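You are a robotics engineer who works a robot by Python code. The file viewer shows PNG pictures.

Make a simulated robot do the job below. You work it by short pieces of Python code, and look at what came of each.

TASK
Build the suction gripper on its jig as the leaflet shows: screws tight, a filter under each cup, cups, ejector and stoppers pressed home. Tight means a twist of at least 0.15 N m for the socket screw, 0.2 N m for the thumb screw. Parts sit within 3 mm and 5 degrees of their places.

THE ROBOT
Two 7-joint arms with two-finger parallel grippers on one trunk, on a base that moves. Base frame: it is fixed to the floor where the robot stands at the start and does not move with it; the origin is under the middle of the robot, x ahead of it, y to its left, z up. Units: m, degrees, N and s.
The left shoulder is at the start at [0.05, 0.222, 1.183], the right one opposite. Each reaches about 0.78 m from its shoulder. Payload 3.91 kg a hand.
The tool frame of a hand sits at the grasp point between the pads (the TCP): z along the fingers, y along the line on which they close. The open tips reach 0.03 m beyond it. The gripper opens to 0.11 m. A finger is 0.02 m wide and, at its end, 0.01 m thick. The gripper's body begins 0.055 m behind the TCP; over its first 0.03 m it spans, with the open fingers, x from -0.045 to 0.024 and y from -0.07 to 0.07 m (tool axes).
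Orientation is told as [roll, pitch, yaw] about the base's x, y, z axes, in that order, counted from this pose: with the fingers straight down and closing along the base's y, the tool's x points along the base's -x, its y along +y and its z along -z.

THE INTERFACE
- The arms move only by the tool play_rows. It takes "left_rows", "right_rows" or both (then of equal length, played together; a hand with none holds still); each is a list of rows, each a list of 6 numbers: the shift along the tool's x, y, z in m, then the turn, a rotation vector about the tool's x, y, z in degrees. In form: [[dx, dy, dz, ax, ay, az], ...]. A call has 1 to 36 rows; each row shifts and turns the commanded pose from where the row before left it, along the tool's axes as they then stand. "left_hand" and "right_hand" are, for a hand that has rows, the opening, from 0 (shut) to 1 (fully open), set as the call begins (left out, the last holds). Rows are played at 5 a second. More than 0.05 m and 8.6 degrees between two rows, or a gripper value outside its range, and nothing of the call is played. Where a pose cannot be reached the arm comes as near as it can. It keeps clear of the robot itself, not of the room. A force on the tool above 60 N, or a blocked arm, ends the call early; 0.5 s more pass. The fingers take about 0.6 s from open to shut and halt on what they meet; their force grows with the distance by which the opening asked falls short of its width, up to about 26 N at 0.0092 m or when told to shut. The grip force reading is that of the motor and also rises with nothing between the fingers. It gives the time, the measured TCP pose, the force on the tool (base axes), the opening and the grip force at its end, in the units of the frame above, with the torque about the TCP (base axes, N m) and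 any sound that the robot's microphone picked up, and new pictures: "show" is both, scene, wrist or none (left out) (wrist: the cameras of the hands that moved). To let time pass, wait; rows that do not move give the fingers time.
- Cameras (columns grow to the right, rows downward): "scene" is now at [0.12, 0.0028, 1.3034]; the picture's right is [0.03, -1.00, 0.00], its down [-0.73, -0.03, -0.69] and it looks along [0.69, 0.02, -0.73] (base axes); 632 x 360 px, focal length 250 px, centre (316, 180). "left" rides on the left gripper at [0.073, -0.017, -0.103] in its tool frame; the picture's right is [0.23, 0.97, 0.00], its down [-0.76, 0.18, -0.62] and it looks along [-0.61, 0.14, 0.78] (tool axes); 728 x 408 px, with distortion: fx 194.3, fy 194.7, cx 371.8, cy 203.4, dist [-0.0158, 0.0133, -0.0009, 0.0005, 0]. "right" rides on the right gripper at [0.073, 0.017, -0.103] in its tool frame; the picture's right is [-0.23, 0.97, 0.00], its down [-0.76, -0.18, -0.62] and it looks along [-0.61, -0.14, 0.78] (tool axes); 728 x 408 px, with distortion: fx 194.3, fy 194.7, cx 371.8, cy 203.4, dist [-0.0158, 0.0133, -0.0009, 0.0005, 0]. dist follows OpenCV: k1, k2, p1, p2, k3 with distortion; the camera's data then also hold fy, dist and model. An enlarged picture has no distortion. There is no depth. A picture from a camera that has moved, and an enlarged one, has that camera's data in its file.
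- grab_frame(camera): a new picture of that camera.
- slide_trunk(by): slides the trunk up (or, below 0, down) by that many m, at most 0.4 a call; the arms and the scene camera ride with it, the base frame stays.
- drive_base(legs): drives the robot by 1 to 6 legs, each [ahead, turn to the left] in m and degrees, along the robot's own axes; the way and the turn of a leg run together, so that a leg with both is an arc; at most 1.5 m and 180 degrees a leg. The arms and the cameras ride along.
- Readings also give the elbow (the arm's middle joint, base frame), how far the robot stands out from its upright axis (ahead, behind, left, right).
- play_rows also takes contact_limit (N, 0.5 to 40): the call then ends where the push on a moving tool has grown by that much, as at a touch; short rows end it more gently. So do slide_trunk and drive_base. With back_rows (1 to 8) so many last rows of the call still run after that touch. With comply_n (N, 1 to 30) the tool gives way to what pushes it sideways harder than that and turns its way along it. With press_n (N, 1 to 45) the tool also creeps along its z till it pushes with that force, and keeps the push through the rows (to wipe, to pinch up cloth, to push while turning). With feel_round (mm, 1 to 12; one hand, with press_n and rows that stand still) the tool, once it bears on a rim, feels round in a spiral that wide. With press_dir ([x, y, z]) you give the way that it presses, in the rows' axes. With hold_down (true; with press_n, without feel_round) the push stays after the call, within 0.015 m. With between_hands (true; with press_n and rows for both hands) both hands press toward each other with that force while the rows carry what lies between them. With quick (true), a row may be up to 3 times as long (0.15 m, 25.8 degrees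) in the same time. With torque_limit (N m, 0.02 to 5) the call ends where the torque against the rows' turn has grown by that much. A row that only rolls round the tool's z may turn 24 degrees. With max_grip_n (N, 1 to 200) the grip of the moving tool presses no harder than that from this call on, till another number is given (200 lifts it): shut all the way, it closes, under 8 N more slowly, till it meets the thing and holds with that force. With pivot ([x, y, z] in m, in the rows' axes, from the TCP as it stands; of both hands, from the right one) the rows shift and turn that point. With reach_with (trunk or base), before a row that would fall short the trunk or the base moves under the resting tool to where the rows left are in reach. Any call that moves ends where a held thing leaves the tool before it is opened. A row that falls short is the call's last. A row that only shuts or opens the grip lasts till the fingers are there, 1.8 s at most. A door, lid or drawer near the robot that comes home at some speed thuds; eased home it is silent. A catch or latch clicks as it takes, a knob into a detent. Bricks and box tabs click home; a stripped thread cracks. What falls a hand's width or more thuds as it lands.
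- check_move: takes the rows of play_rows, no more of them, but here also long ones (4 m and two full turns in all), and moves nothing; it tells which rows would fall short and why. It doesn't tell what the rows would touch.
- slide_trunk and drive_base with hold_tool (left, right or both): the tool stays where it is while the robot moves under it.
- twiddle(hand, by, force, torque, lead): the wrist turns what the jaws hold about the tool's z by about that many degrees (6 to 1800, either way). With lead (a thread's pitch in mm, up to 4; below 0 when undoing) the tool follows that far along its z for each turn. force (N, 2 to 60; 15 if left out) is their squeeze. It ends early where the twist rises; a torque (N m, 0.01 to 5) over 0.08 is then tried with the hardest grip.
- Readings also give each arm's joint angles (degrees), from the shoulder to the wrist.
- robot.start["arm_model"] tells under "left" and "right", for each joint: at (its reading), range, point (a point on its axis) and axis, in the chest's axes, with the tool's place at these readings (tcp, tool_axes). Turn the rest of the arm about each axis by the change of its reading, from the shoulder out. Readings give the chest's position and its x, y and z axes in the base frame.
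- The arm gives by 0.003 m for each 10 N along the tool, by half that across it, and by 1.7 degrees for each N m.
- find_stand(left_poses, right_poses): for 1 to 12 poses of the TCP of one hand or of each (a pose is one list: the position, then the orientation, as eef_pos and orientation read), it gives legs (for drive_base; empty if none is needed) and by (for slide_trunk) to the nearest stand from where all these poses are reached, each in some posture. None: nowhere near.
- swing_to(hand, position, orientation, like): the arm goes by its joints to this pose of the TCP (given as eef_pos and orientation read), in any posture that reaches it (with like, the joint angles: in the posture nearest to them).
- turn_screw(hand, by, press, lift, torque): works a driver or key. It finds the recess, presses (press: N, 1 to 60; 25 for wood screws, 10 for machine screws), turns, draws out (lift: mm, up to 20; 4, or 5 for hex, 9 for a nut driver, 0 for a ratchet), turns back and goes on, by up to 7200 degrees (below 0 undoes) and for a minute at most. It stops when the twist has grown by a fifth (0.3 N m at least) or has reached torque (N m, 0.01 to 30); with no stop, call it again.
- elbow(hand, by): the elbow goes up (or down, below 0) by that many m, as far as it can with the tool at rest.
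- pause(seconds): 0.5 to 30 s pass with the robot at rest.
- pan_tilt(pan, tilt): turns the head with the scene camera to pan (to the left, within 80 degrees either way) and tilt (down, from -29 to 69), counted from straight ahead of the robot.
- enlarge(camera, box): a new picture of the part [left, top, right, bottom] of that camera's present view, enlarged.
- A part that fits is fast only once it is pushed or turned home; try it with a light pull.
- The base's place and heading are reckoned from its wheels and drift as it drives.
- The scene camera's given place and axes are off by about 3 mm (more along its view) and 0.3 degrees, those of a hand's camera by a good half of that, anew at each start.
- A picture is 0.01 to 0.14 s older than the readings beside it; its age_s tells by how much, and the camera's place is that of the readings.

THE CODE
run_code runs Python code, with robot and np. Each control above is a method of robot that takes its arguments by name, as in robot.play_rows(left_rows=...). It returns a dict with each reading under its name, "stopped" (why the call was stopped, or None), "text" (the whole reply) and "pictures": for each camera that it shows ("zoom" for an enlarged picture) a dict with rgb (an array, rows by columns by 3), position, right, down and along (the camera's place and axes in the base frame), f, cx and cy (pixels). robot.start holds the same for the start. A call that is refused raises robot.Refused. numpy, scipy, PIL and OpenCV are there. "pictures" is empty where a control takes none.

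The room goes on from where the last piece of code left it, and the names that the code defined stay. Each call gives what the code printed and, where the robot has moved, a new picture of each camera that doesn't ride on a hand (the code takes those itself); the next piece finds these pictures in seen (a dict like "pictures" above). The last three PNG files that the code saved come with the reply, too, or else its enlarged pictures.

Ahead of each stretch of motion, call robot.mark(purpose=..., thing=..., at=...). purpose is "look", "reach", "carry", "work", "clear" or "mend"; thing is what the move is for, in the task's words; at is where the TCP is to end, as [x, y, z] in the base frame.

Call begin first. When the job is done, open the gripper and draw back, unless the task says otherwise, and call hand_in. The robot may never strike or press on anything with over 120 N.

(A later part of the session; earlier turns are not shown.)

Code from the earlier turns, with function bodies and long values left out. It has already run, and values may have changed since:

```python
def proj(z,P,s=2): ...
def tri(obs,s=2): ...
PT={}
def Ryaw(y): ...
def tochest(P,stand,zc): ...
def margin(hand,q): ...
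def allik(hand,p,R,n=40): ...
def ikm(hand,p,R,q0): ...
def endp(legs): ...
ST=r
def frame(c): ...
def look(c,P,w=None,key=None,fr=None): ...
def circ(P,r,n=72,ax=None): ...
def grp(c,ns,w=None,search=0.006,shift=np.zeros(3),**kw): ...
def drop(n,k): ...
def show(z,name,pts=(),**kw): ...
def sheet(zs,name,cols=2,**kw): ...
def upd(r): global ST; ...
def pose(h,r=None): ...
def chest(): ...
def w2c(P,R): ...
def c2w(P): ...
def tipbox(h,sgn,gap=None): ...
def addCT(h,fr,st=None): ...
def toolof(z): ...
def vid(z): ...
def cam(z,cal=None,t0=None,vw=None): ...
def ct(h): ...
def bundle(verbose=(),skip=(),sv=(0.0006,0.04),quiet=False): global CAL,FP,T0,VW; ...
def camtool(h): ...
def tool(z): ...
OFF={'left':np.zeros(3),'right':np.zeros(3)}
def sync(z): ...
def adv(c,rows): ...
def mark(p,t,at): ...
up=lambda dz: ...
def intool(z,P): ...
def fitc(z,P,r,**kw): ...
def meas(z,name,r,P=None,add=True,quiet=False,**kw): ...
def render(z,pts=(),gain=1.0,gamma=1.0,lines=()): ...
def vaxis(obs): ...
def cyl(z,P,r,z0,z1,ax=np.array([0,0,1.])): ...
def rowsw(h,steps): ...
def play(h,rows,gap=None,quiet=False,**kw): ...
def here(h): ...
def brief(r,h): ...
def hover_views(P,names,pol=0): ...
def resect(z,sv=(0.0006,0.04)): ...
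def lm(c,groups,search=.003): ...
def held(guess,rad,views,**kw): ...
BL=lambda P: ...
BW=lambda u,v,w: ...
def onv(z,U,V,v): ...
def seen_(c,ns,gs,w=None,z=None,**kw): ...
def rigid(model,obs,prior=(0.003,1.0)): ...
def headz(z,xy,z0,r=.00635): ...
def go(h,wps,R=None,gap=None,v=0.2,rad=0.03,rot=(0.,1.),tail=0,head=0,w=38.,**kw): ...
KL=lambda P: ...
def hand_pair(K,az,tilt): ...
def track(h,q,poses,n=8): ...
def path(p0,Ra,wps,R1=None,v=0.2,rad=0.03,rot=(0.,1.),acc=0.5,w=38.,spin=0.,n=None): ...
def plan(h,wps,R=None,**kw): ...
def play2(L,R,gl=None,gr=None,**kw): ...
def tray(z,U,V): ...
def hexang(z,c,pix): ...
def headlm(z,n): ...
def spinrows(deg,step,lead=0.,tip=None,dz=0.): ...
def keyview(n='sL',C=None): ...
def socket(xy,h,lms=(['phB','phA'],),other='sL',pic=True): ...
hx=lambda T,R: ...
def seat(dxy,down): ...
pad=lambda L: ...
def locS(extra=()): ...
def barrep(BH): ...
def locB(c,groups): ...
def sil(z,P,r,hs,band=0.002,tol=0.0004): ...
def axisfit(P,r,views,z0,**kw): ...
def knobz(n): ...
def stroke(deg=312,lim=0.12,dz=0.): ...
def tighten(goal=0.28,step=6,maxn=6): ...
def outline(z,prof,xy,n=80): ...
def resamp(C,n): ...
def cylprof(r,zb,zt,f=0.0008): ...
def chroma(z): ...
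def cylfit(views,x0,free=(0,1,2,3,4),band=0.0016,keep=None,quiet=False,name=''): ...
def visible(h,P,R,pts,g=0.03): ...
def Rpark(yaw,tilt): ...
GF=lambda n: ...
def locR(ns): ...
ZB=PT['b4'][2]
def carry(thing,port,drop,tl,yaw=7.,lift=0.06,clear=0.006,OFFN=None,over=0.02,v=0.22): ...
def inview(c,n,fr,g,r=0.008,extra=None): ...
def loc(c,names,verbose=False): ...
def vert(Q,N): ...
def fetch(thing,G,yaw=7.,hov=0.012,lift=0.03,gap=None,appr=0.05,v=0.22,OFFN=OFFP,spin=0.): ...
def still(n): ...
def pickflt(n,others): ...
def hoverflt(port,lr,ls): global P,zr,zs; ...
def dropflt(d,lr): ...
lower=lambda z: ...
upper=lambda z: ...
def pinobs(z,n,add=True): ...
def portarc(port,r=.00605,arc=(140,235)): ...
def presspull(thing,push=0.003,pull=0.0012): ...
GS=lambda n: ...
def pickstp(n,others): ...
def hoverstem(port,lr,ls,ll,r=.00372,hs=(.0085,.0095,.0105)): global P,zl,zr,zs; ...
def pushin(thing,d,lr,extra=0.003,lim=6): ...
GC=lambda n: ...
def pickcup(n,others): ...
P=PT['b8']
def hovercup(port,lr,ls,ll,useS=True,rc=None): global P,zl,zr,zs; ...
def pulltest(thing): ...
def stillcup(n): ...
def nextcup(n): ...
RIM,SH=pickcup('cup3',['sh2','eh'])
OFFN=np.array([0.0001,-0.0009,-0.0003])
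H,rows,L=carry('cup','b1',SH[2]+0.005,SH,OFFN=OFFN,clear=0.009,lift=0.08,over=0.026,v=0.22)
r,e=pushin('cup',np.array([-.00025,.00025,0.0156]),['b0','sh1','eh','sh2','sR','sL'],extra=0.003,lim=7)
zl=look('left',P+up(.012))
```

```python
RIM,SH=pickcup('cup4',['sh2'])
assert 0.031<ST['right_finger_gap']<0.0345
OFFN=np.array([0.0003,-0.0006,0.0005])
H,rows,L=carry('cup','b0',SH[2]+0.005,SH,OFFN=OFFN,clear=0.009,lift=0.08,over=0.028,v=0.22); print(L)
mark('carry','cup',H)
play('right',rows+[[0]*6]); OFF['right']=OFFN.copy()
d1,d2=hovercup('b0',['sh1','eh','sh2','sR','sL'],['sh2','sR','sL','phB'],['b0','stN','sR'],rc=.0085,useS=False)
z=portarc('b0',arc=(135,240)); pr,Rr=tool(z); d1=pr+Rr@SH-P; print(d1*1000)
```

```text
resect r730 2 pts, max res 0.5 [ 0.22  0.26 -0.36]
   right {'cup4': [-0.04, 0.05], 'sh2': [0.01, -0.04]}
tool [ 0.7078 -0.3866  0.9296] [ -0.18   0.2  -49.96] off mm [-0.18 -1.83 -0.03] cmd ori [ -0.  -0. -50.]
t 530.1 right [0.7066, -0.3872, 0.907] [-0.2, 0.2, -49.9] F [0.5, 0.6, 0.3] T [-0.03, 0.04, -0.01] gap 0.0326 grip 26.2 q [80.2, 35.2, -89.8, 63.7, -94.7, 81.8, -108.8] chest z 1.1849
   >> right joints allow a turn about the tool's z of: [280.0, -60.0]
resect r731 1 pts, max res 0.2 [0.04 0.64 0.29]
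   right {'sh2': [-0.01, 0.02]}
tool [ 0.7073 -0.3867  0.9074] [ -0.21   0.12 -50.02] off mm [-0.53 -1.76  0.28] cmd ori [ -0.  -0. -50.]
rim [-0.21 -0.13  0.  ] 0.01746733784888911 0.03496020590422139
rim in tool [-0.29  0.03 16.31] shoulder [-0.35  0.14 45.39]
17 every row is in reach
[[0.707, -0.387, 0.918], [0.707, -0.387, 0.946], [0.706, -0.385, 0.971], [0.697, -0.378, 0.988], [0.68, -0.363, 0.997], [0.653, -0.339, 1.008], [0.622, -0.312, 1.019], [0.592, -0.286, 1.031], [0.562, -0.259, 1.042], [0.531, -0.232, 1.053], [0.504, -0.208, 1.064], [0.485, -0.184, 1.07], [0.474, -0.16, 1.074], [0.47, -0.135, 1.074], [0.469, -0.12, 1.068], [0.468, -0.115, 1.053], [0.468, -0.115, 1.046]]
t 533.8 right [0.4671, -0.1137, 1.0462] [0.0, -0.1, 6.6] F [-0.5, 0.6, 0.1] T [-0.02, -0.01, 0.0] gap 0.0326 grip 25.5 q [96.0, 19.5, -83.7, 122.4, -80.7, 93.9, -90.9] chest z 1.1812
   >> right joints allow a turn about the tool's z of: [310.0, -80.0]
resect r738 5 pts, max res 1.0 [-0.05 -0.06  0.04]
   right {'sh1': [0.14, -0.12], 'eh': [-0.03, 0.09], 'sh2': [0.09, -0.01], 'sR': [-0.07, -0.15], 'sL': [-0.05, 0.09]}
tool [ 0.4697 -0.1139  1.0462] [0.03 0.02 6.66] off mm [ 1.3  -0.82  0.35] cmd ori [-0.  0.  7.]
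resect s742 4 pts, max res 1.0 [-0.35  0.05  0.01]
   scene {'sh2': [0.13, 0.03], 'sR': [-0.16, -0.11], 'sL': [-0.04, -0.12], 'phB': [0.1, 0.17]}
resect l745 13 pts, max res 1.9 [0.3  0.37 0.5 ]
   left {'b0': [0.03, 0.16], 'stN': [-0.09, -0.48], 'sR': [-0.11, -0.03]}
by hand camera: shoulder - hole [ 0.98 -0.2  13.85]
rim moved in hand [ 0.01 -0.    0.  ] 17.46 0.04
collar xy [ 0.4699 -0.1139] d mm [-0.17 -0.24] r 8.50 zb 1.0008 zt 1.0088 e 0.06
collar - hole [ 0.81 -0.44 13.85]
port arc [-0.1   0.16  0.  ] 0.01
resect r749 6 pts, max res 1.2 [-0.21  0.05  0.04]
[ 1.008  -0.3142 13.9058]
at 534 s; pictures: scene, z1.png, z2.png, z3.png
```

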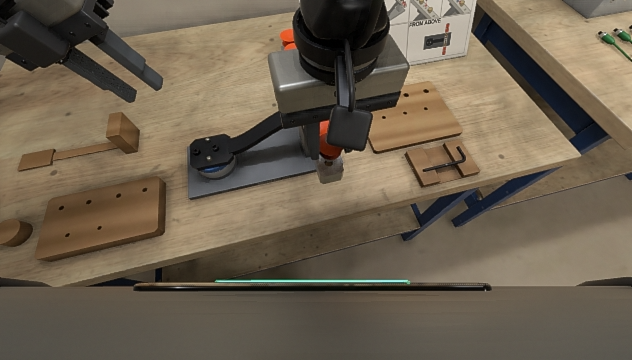

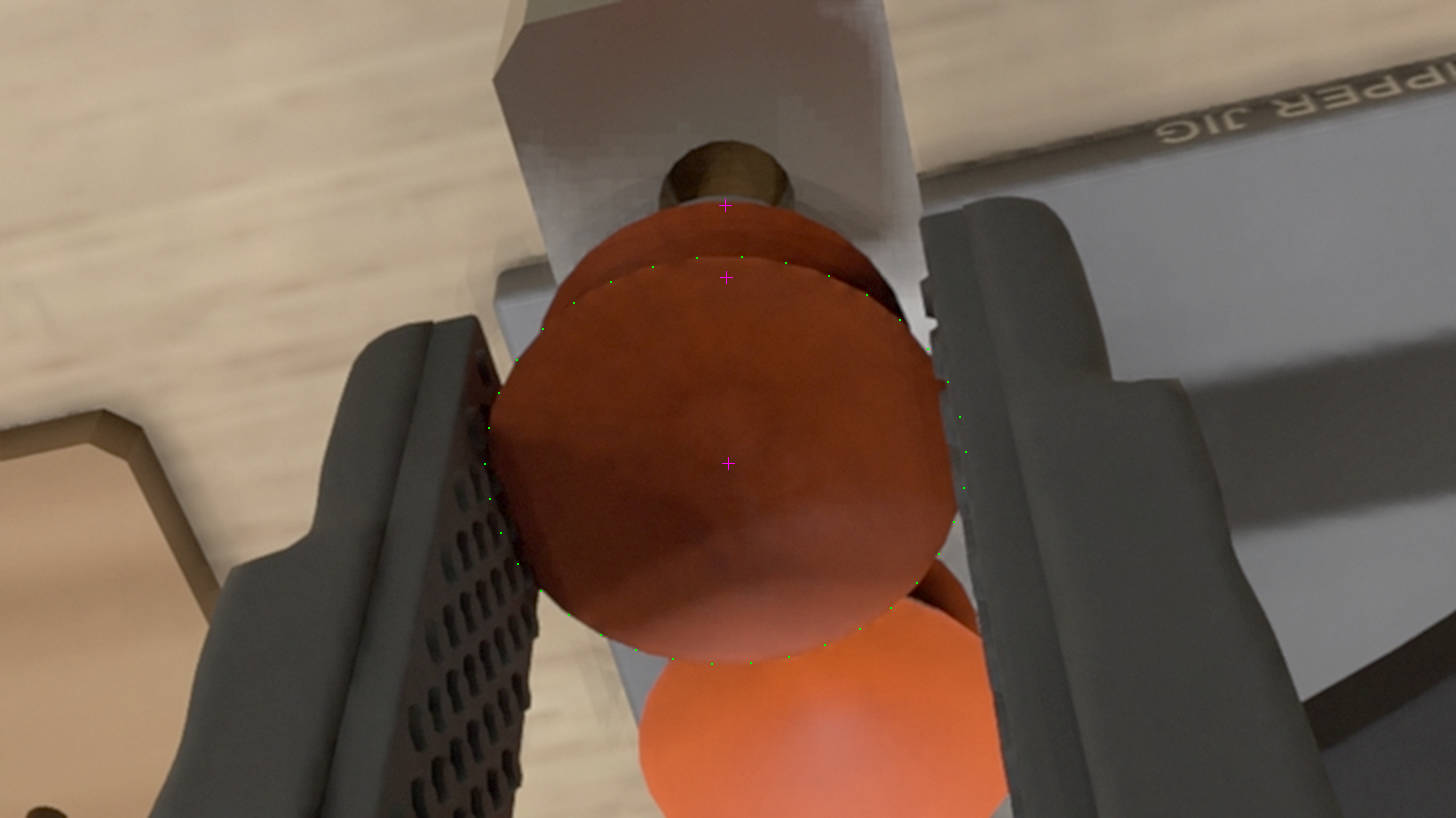

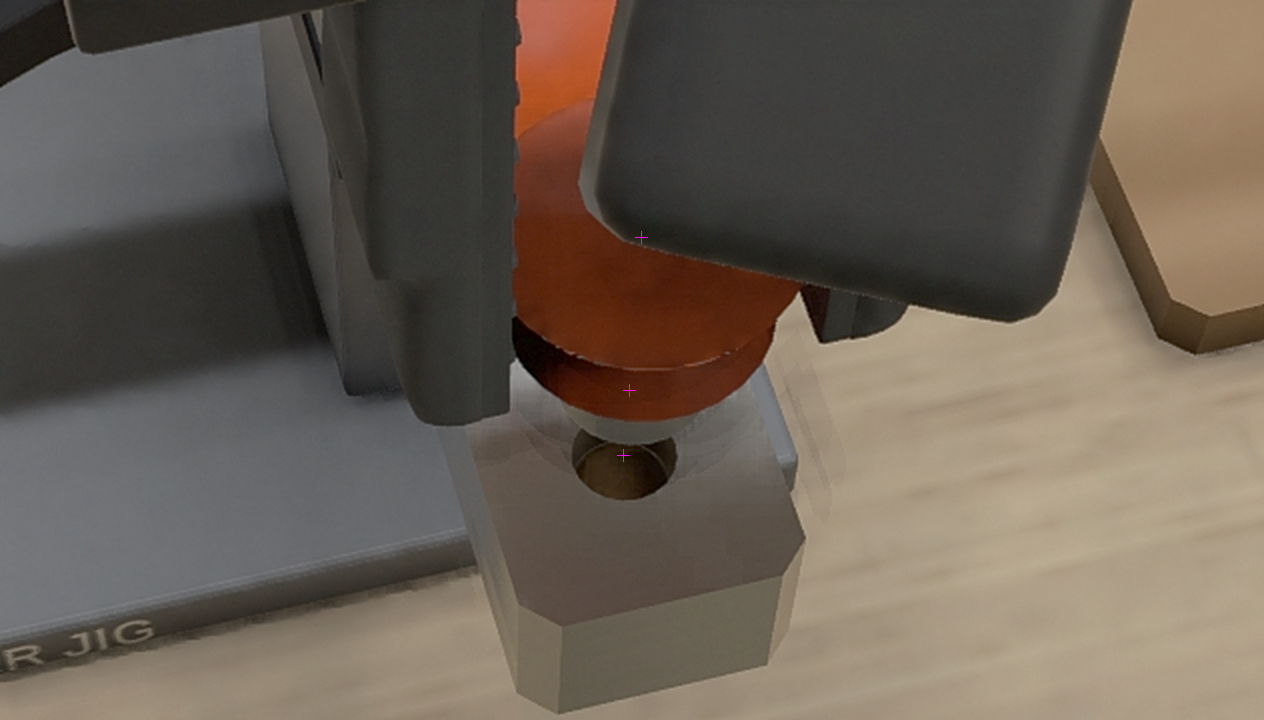

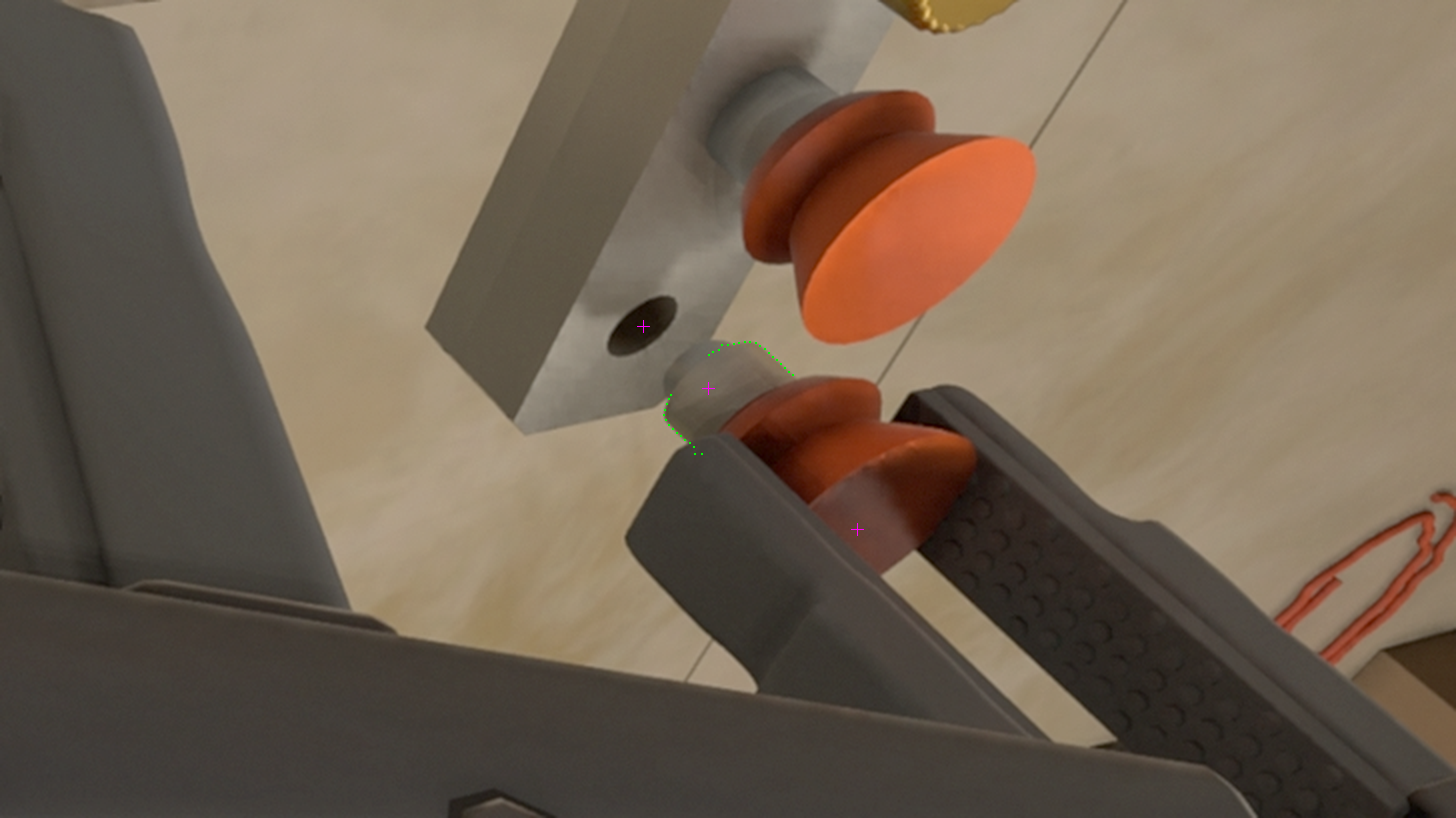

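```python
r,e=pushin('cup',np.array([.00095,-.00035,0.0138]),['sh1','eh','sh2','sR','sL'],extra=0.003,lim=7)
assert 'snap' in r['text'] and e[2]<0.0012
print(pulltest('cup'))
zl=look('left',P+up(.012)); show(zl,'z3.png',[P,P+up(.029)],gamma=.7)
p=here('right'); END=np.array([0.53,-0.31,1.12])
rows=plan('right',[p+up(.07),END],0.,rad=0.04,rot=(0.2,1),v=0.2); print(len(rows),robot.check_move(right_rows=rows)['text'])
```

```text
t 536.0 right [0.4682, -0.1138, 1.032] [-0.1, -0.1, 6.6] F [0.3, 0.1, 0.6] T [-0.08, -0.04, 0.01] gap 0.0326 grip 26.4 q [94.5, 19.5, -85.4, 123.0, -83.1, 92.9, -90.4] chest z 1.1811
   >> right joints allow a turn about the tool's z of: [310.0, -80.0] | heard: snap | stopped in row 7 (right hand): the force on the tool changed by as much as was asked; the commanded pose now lies on the row's line, as far along as the tool got
resect r754 5 pts, max res 0.7 [ 0.1   0.09 -0.13]
   right {'sh1': [0.1, -0.05], 'eh': [-0.03, 0.06], 'sh2': [0.05, -0.04], 'sR': [-0.13, -0.08], 'sL': [0.04, 0.04]}
tool [ 0.4689 -0.1133  1.032 ] [-0.09 -0.04  6.65] off mm [ 1.39 -0.55  0.39] cmd ori [-0.  0.  7.]
shoulder - hole [ 0.18  0.33 -0.31]
pull 1.8 mm: F [3.3, 1.4, -4.7] rose 0.0 mm []
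True
12 every row is in reach
at 537 s; pictures: scene, z3.png
```

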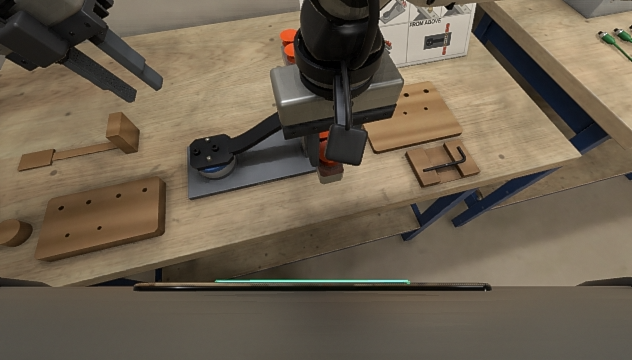

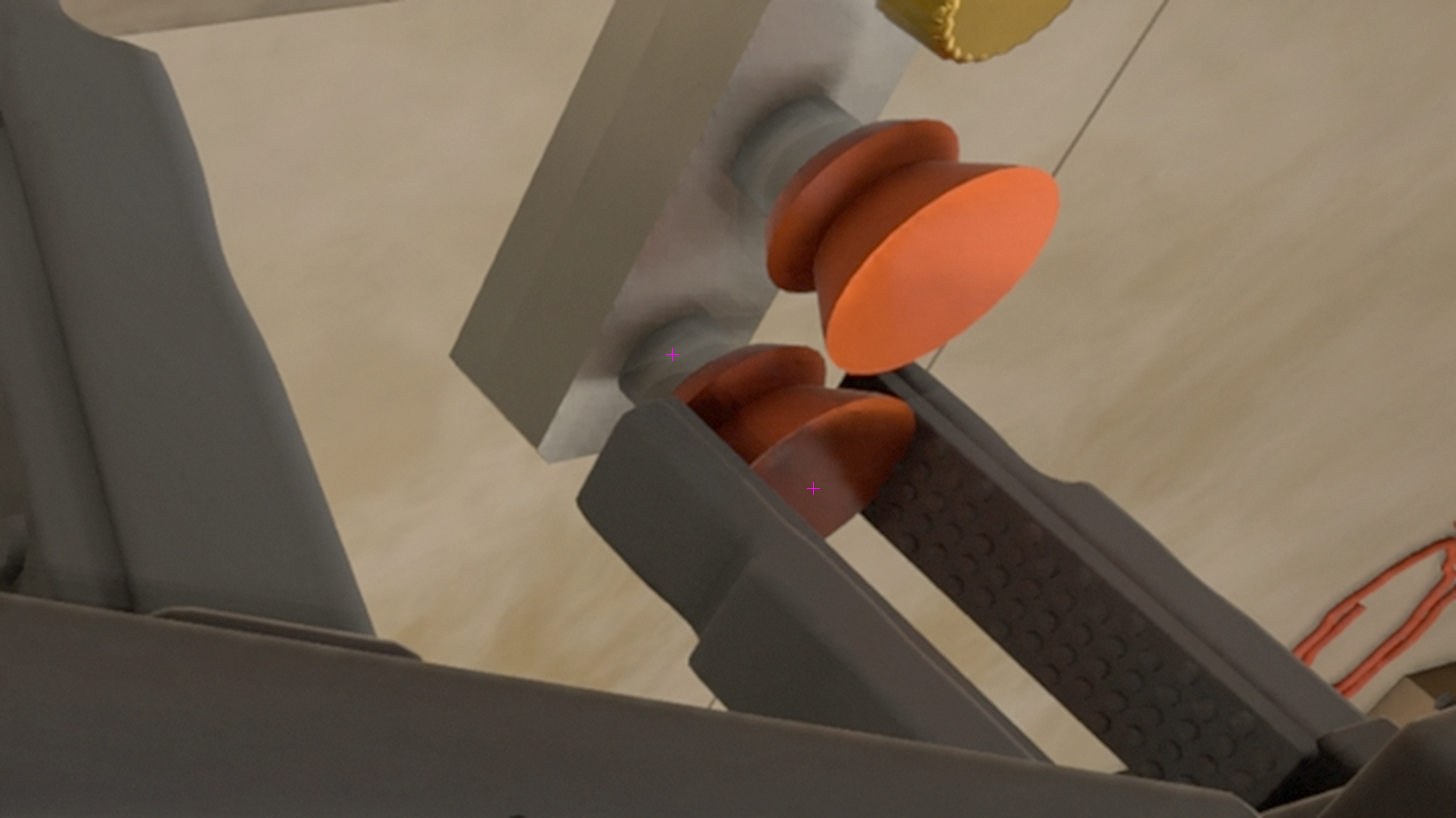

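```python
Lr=plan('left',[np.array([0.56,0.21,1.12])],v=0.12,n=len(rows))
chk=robot.check_move(left_rows=Lr,right_rows=rows)['text']; print(len(Lr),chk); assert 'short' not in chk
mark('clear','cup',END)
play('right',[[0]*6],gap=0.06,quiet=True)
play2(Lr,rows,gl=0.08,gr=0.08)
zs=look('scene',np.array([0.59,-0.03,0.96]),w=0.55); show(zs,'z1.png',gamma=.8)
zr=look('right',np.array([0.59,-0.07,0.97]),w=0.55); show(zr,'z2.png',gamma=.8)
zl=look('left',np.array([0.59,-0.03,0.96]),w=0.6); show(zl,'z3.png',gamma=.8)
```

```text
12 every row is in reach
t 540.8 left [0.5596, 0.2104, 1.119] [19.8, 2.5, -179.6] F [-1.3, -0.4, 0.0] T [0.0, 0.01, 0.0] gap 0.0805 grip 0.1 q [87.1, 85.8, -62.5, 119.4, 114.9, -95.4, -133.5] chest z 1.1814
   >> left joints allow a turn about the tool's z of: [30.0, -300.0] | right joints allow a turn about the tool's z of: [300.0, -50.0]
t 540.8 right [0.5282, -0.3089, 1.1207] [0.1, -0.1, -0.2] F [-0.4, 0.3, 0.3] T [0.0, 0.01, 0.02] gap 0.0795 grip 0.1 q [101.9, 53.1, -78.0, 115.3, -73.7, 106.0, -122.1] chest z 1.1814
   >> left joints allow a turn about the tool's z of: [30.0, -300.0] | right joints allow a turn about the tool's z of: [300.0, -50.0]
at 541 s; pictures: scene, z1.png, z2.png, z3.png
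```

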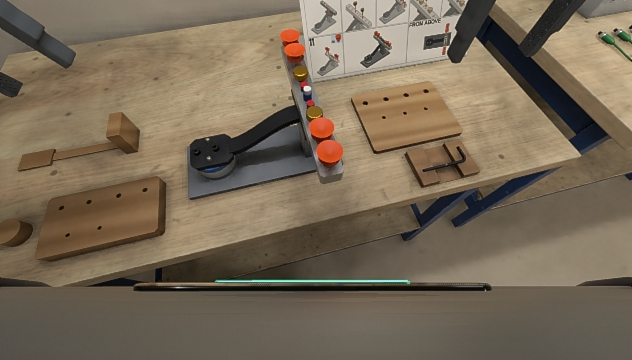

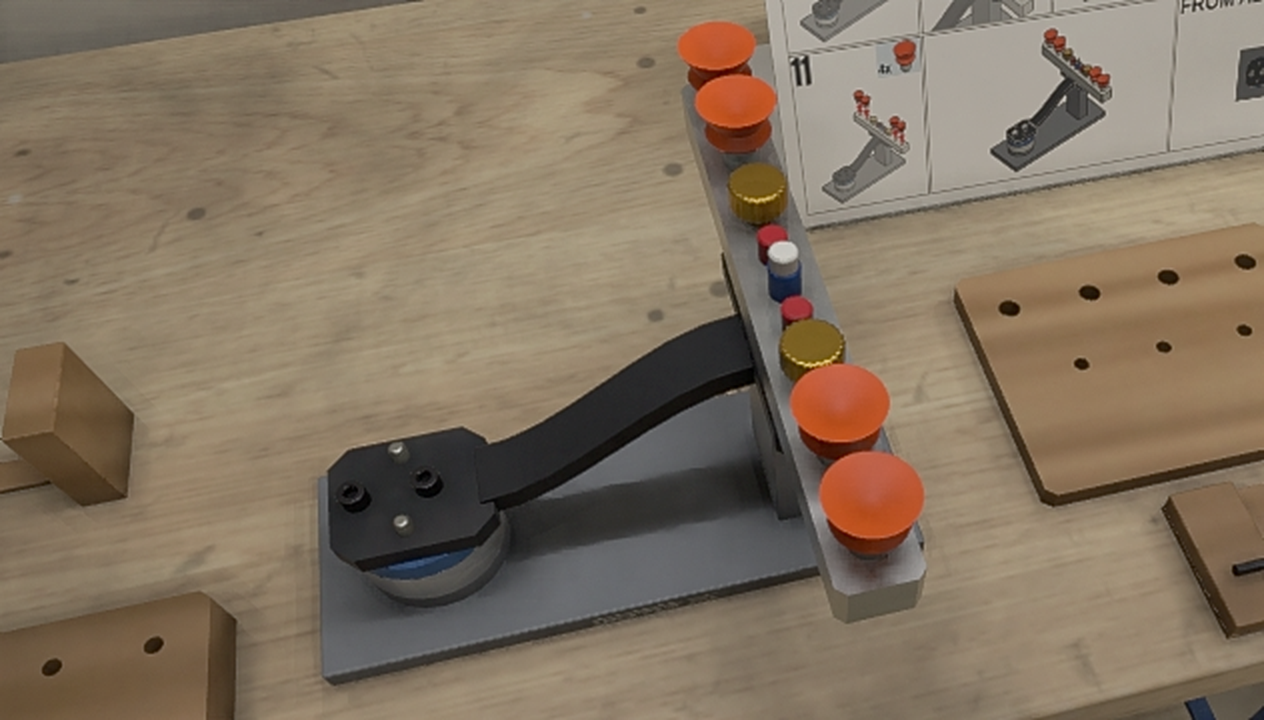

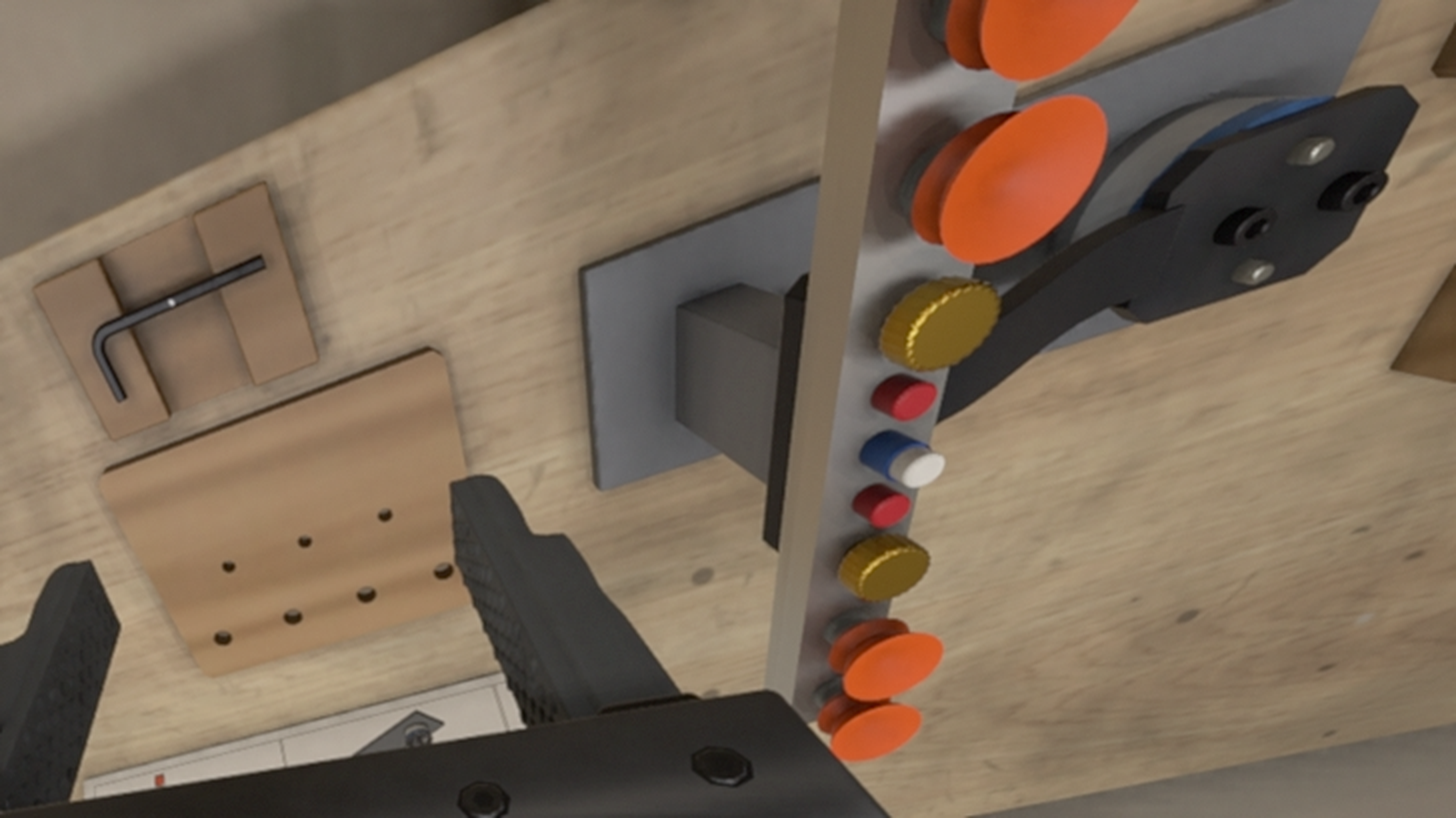

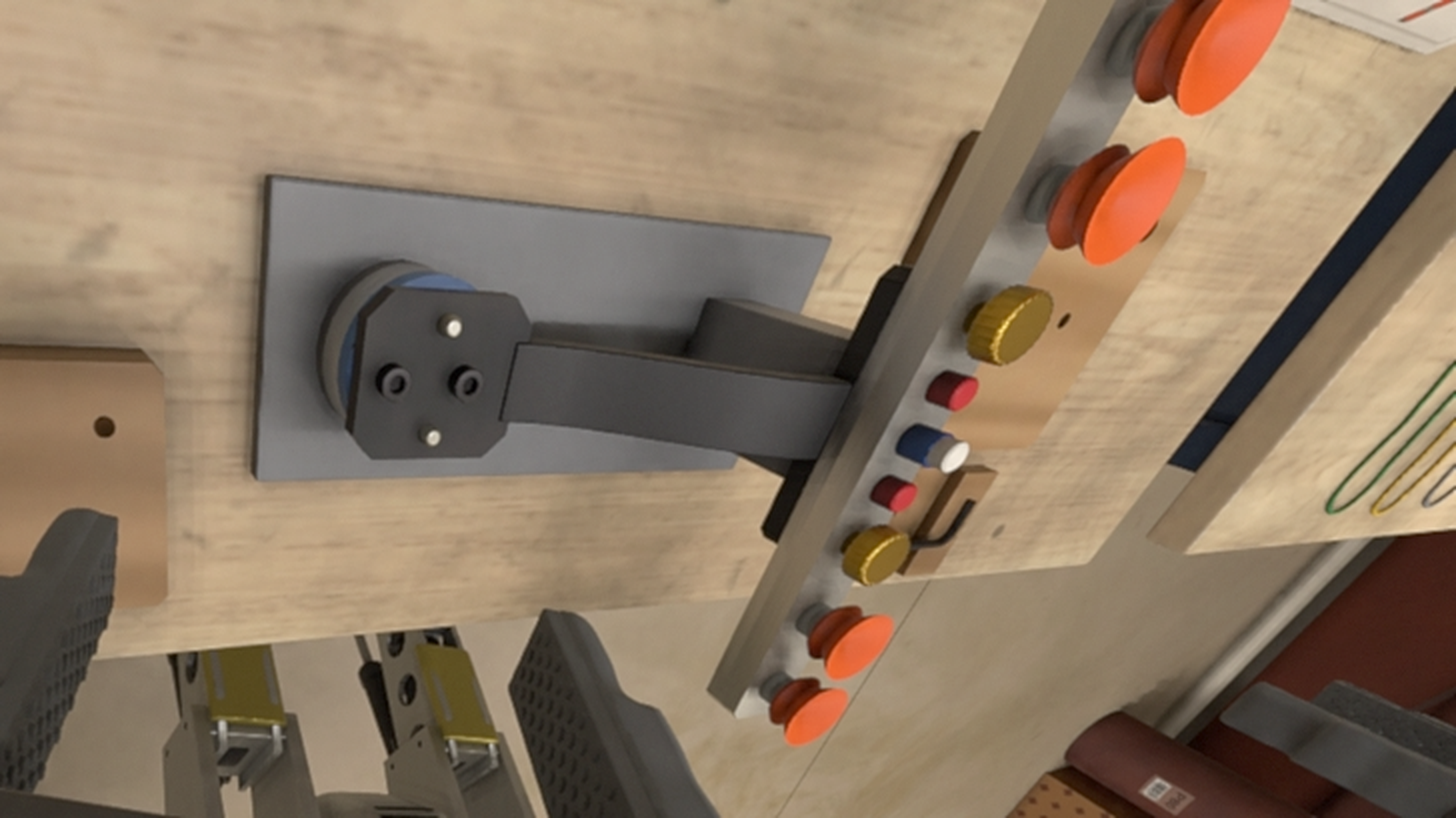

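```python
loc('scene',['sh1','eh','sh2','sR','sL','phA','phB']); loc('left',['sR','sL']); loc('right',['sh1','eh','sR'])
for b in ('b0','b1','b7','b8'):
    g=PT[b]+up(.0291); o=[]
    for c in ('scene','left'):
        z=look(c,g); Q,rr,e=fitc(z,g,.0175,pol=0,search=.002,band=.0006); o.append((z['key'],*proj(z,Q)))
    X,res=tri(o); print('cup at',b,'off mm',((X-g)*1000).round(1),res)
for b,r_,h in (('b3',.0063,.0115),('b5',.0063,.0115)):
    V=[look(c,PT[b]+up(.006)) for c in ('left','right')]
    x=cylfit(V,[*PT[b][:2],r_,ZB-.0005,ZB+h],free=(0,1,3,4),quiet=True); print('stopper at',b,'off mm',((x[:2]-PT[b][:2])*1000).round(1),'top off',round((x[4]-ZB-h)*1000,1))
V=[look(c,PT['b4']+up(.012)) for c in ('scene','left','right')]
def upk(z):
    d=proj(z,PT['b4'])-proj(z,PT['b4']+up(.02)); d/=np.linalg.norm(d); return lambda Q,N:N@d<0.05
x=cylfit(V,[*PT['b4'][:2],.006,ZB+.015,ZB+.0216],free=(0,1,4),keep=[upk(z) for z in V],quiet=True); print('ejector off mm',((x[:2]-PT['b4'][:2])*1000).round(1),'top off',round((x[4]-ZB-.0216)*1000,1))
z=look('scene',PT['key6'],w=0.2); show(z,'z1.png',[PT['kT'],PT['key6'],PT['kS']],gamma=.8)
z=look('scene',PT['sR']-up(.01)); show(z,'z2.png',[PT['sL'],PT['sR']],gamma=.55)
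```

```text
resect s765 7 pts, max res 1.0 [-0.34  0.07 -0.08]
   scene {'sh1': [0.06, -0.05], 'eh': [0.03, 0.04], 'sh2': [0.08, 0.04], 'sR': [-0.16, -0.17], 'sL': [-0.1, -0.09], 'phA': [0.08, 0.08], 'phB': [0.04, 0.09]}
resect l767 2 pts, max res 0.6 [-0.27 -0.22 -0.14]
   left {'sR': [-0.09, 0.02], 'sL': [0.07, -0.04]}
resect r770 3 pts, max res 0.9 [0.11 0.43 0.78]
   right {'sh1': [-0.02, -0.16], 'eh': [-0.02, 0.11], 'sR': [-0.0, 0.02]}
cup at b0 off mm [ 0.4 -0.  -0.8] [0.12, 0.12]
cup at b1 off mm [ 0.3  0.1 -0.5] [0.08, 0.08]
cup at b7 off mm [ 0.2  0.2 -0.3] [0.17, 0.17]
cup at b8 off mm [ 0.1  0.2 -0.3] [0.21, 0.21]
stopper at b3 off mm [0.3 0.2] top off -0.2
stopper at b5 off mm [0.3 0.2] top off -0.1
ejector off mm [0.3 0.1] top off -0.1
at 541 s; pictures: z1.png, z2.png
```

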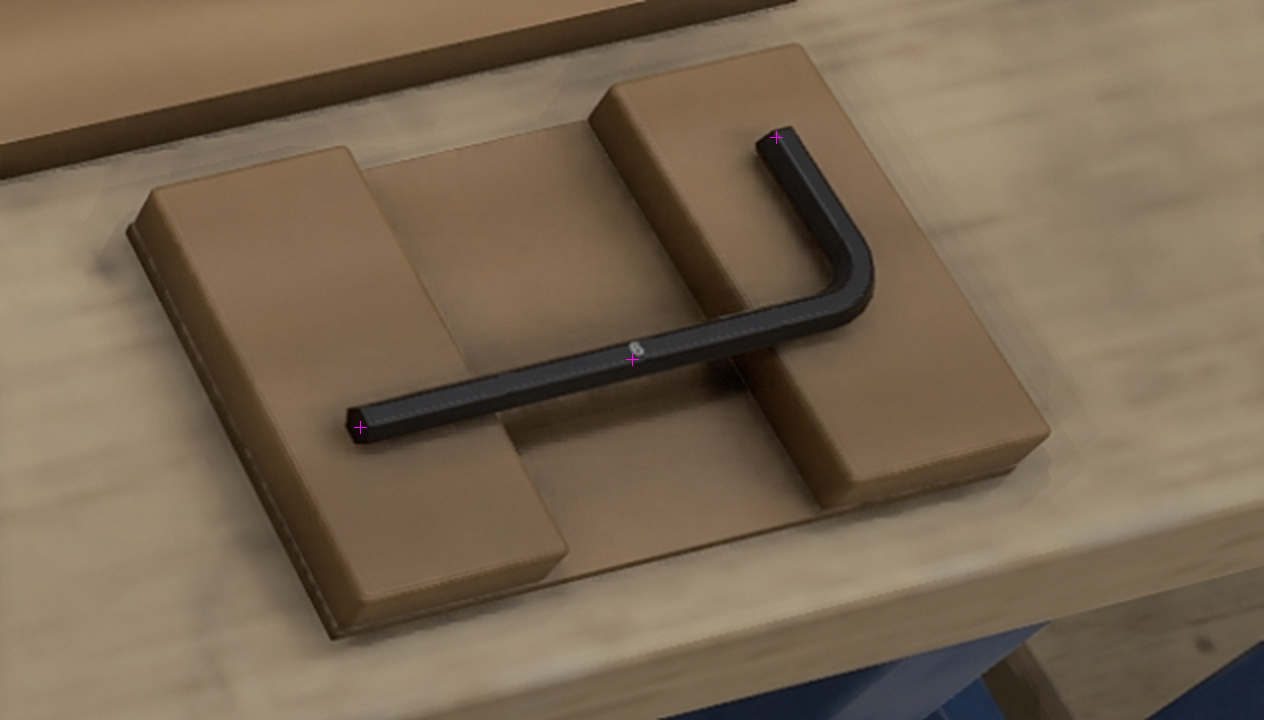

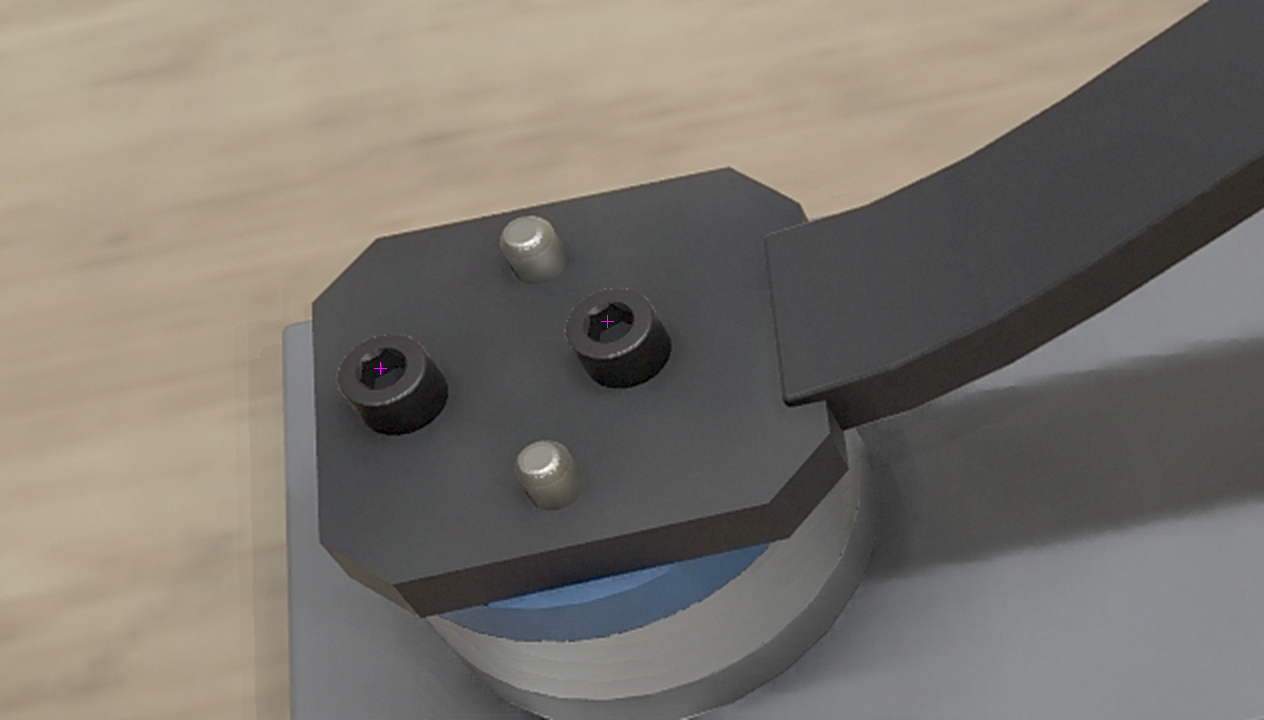

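Request:
hand_in()

```text
Handed in.
```

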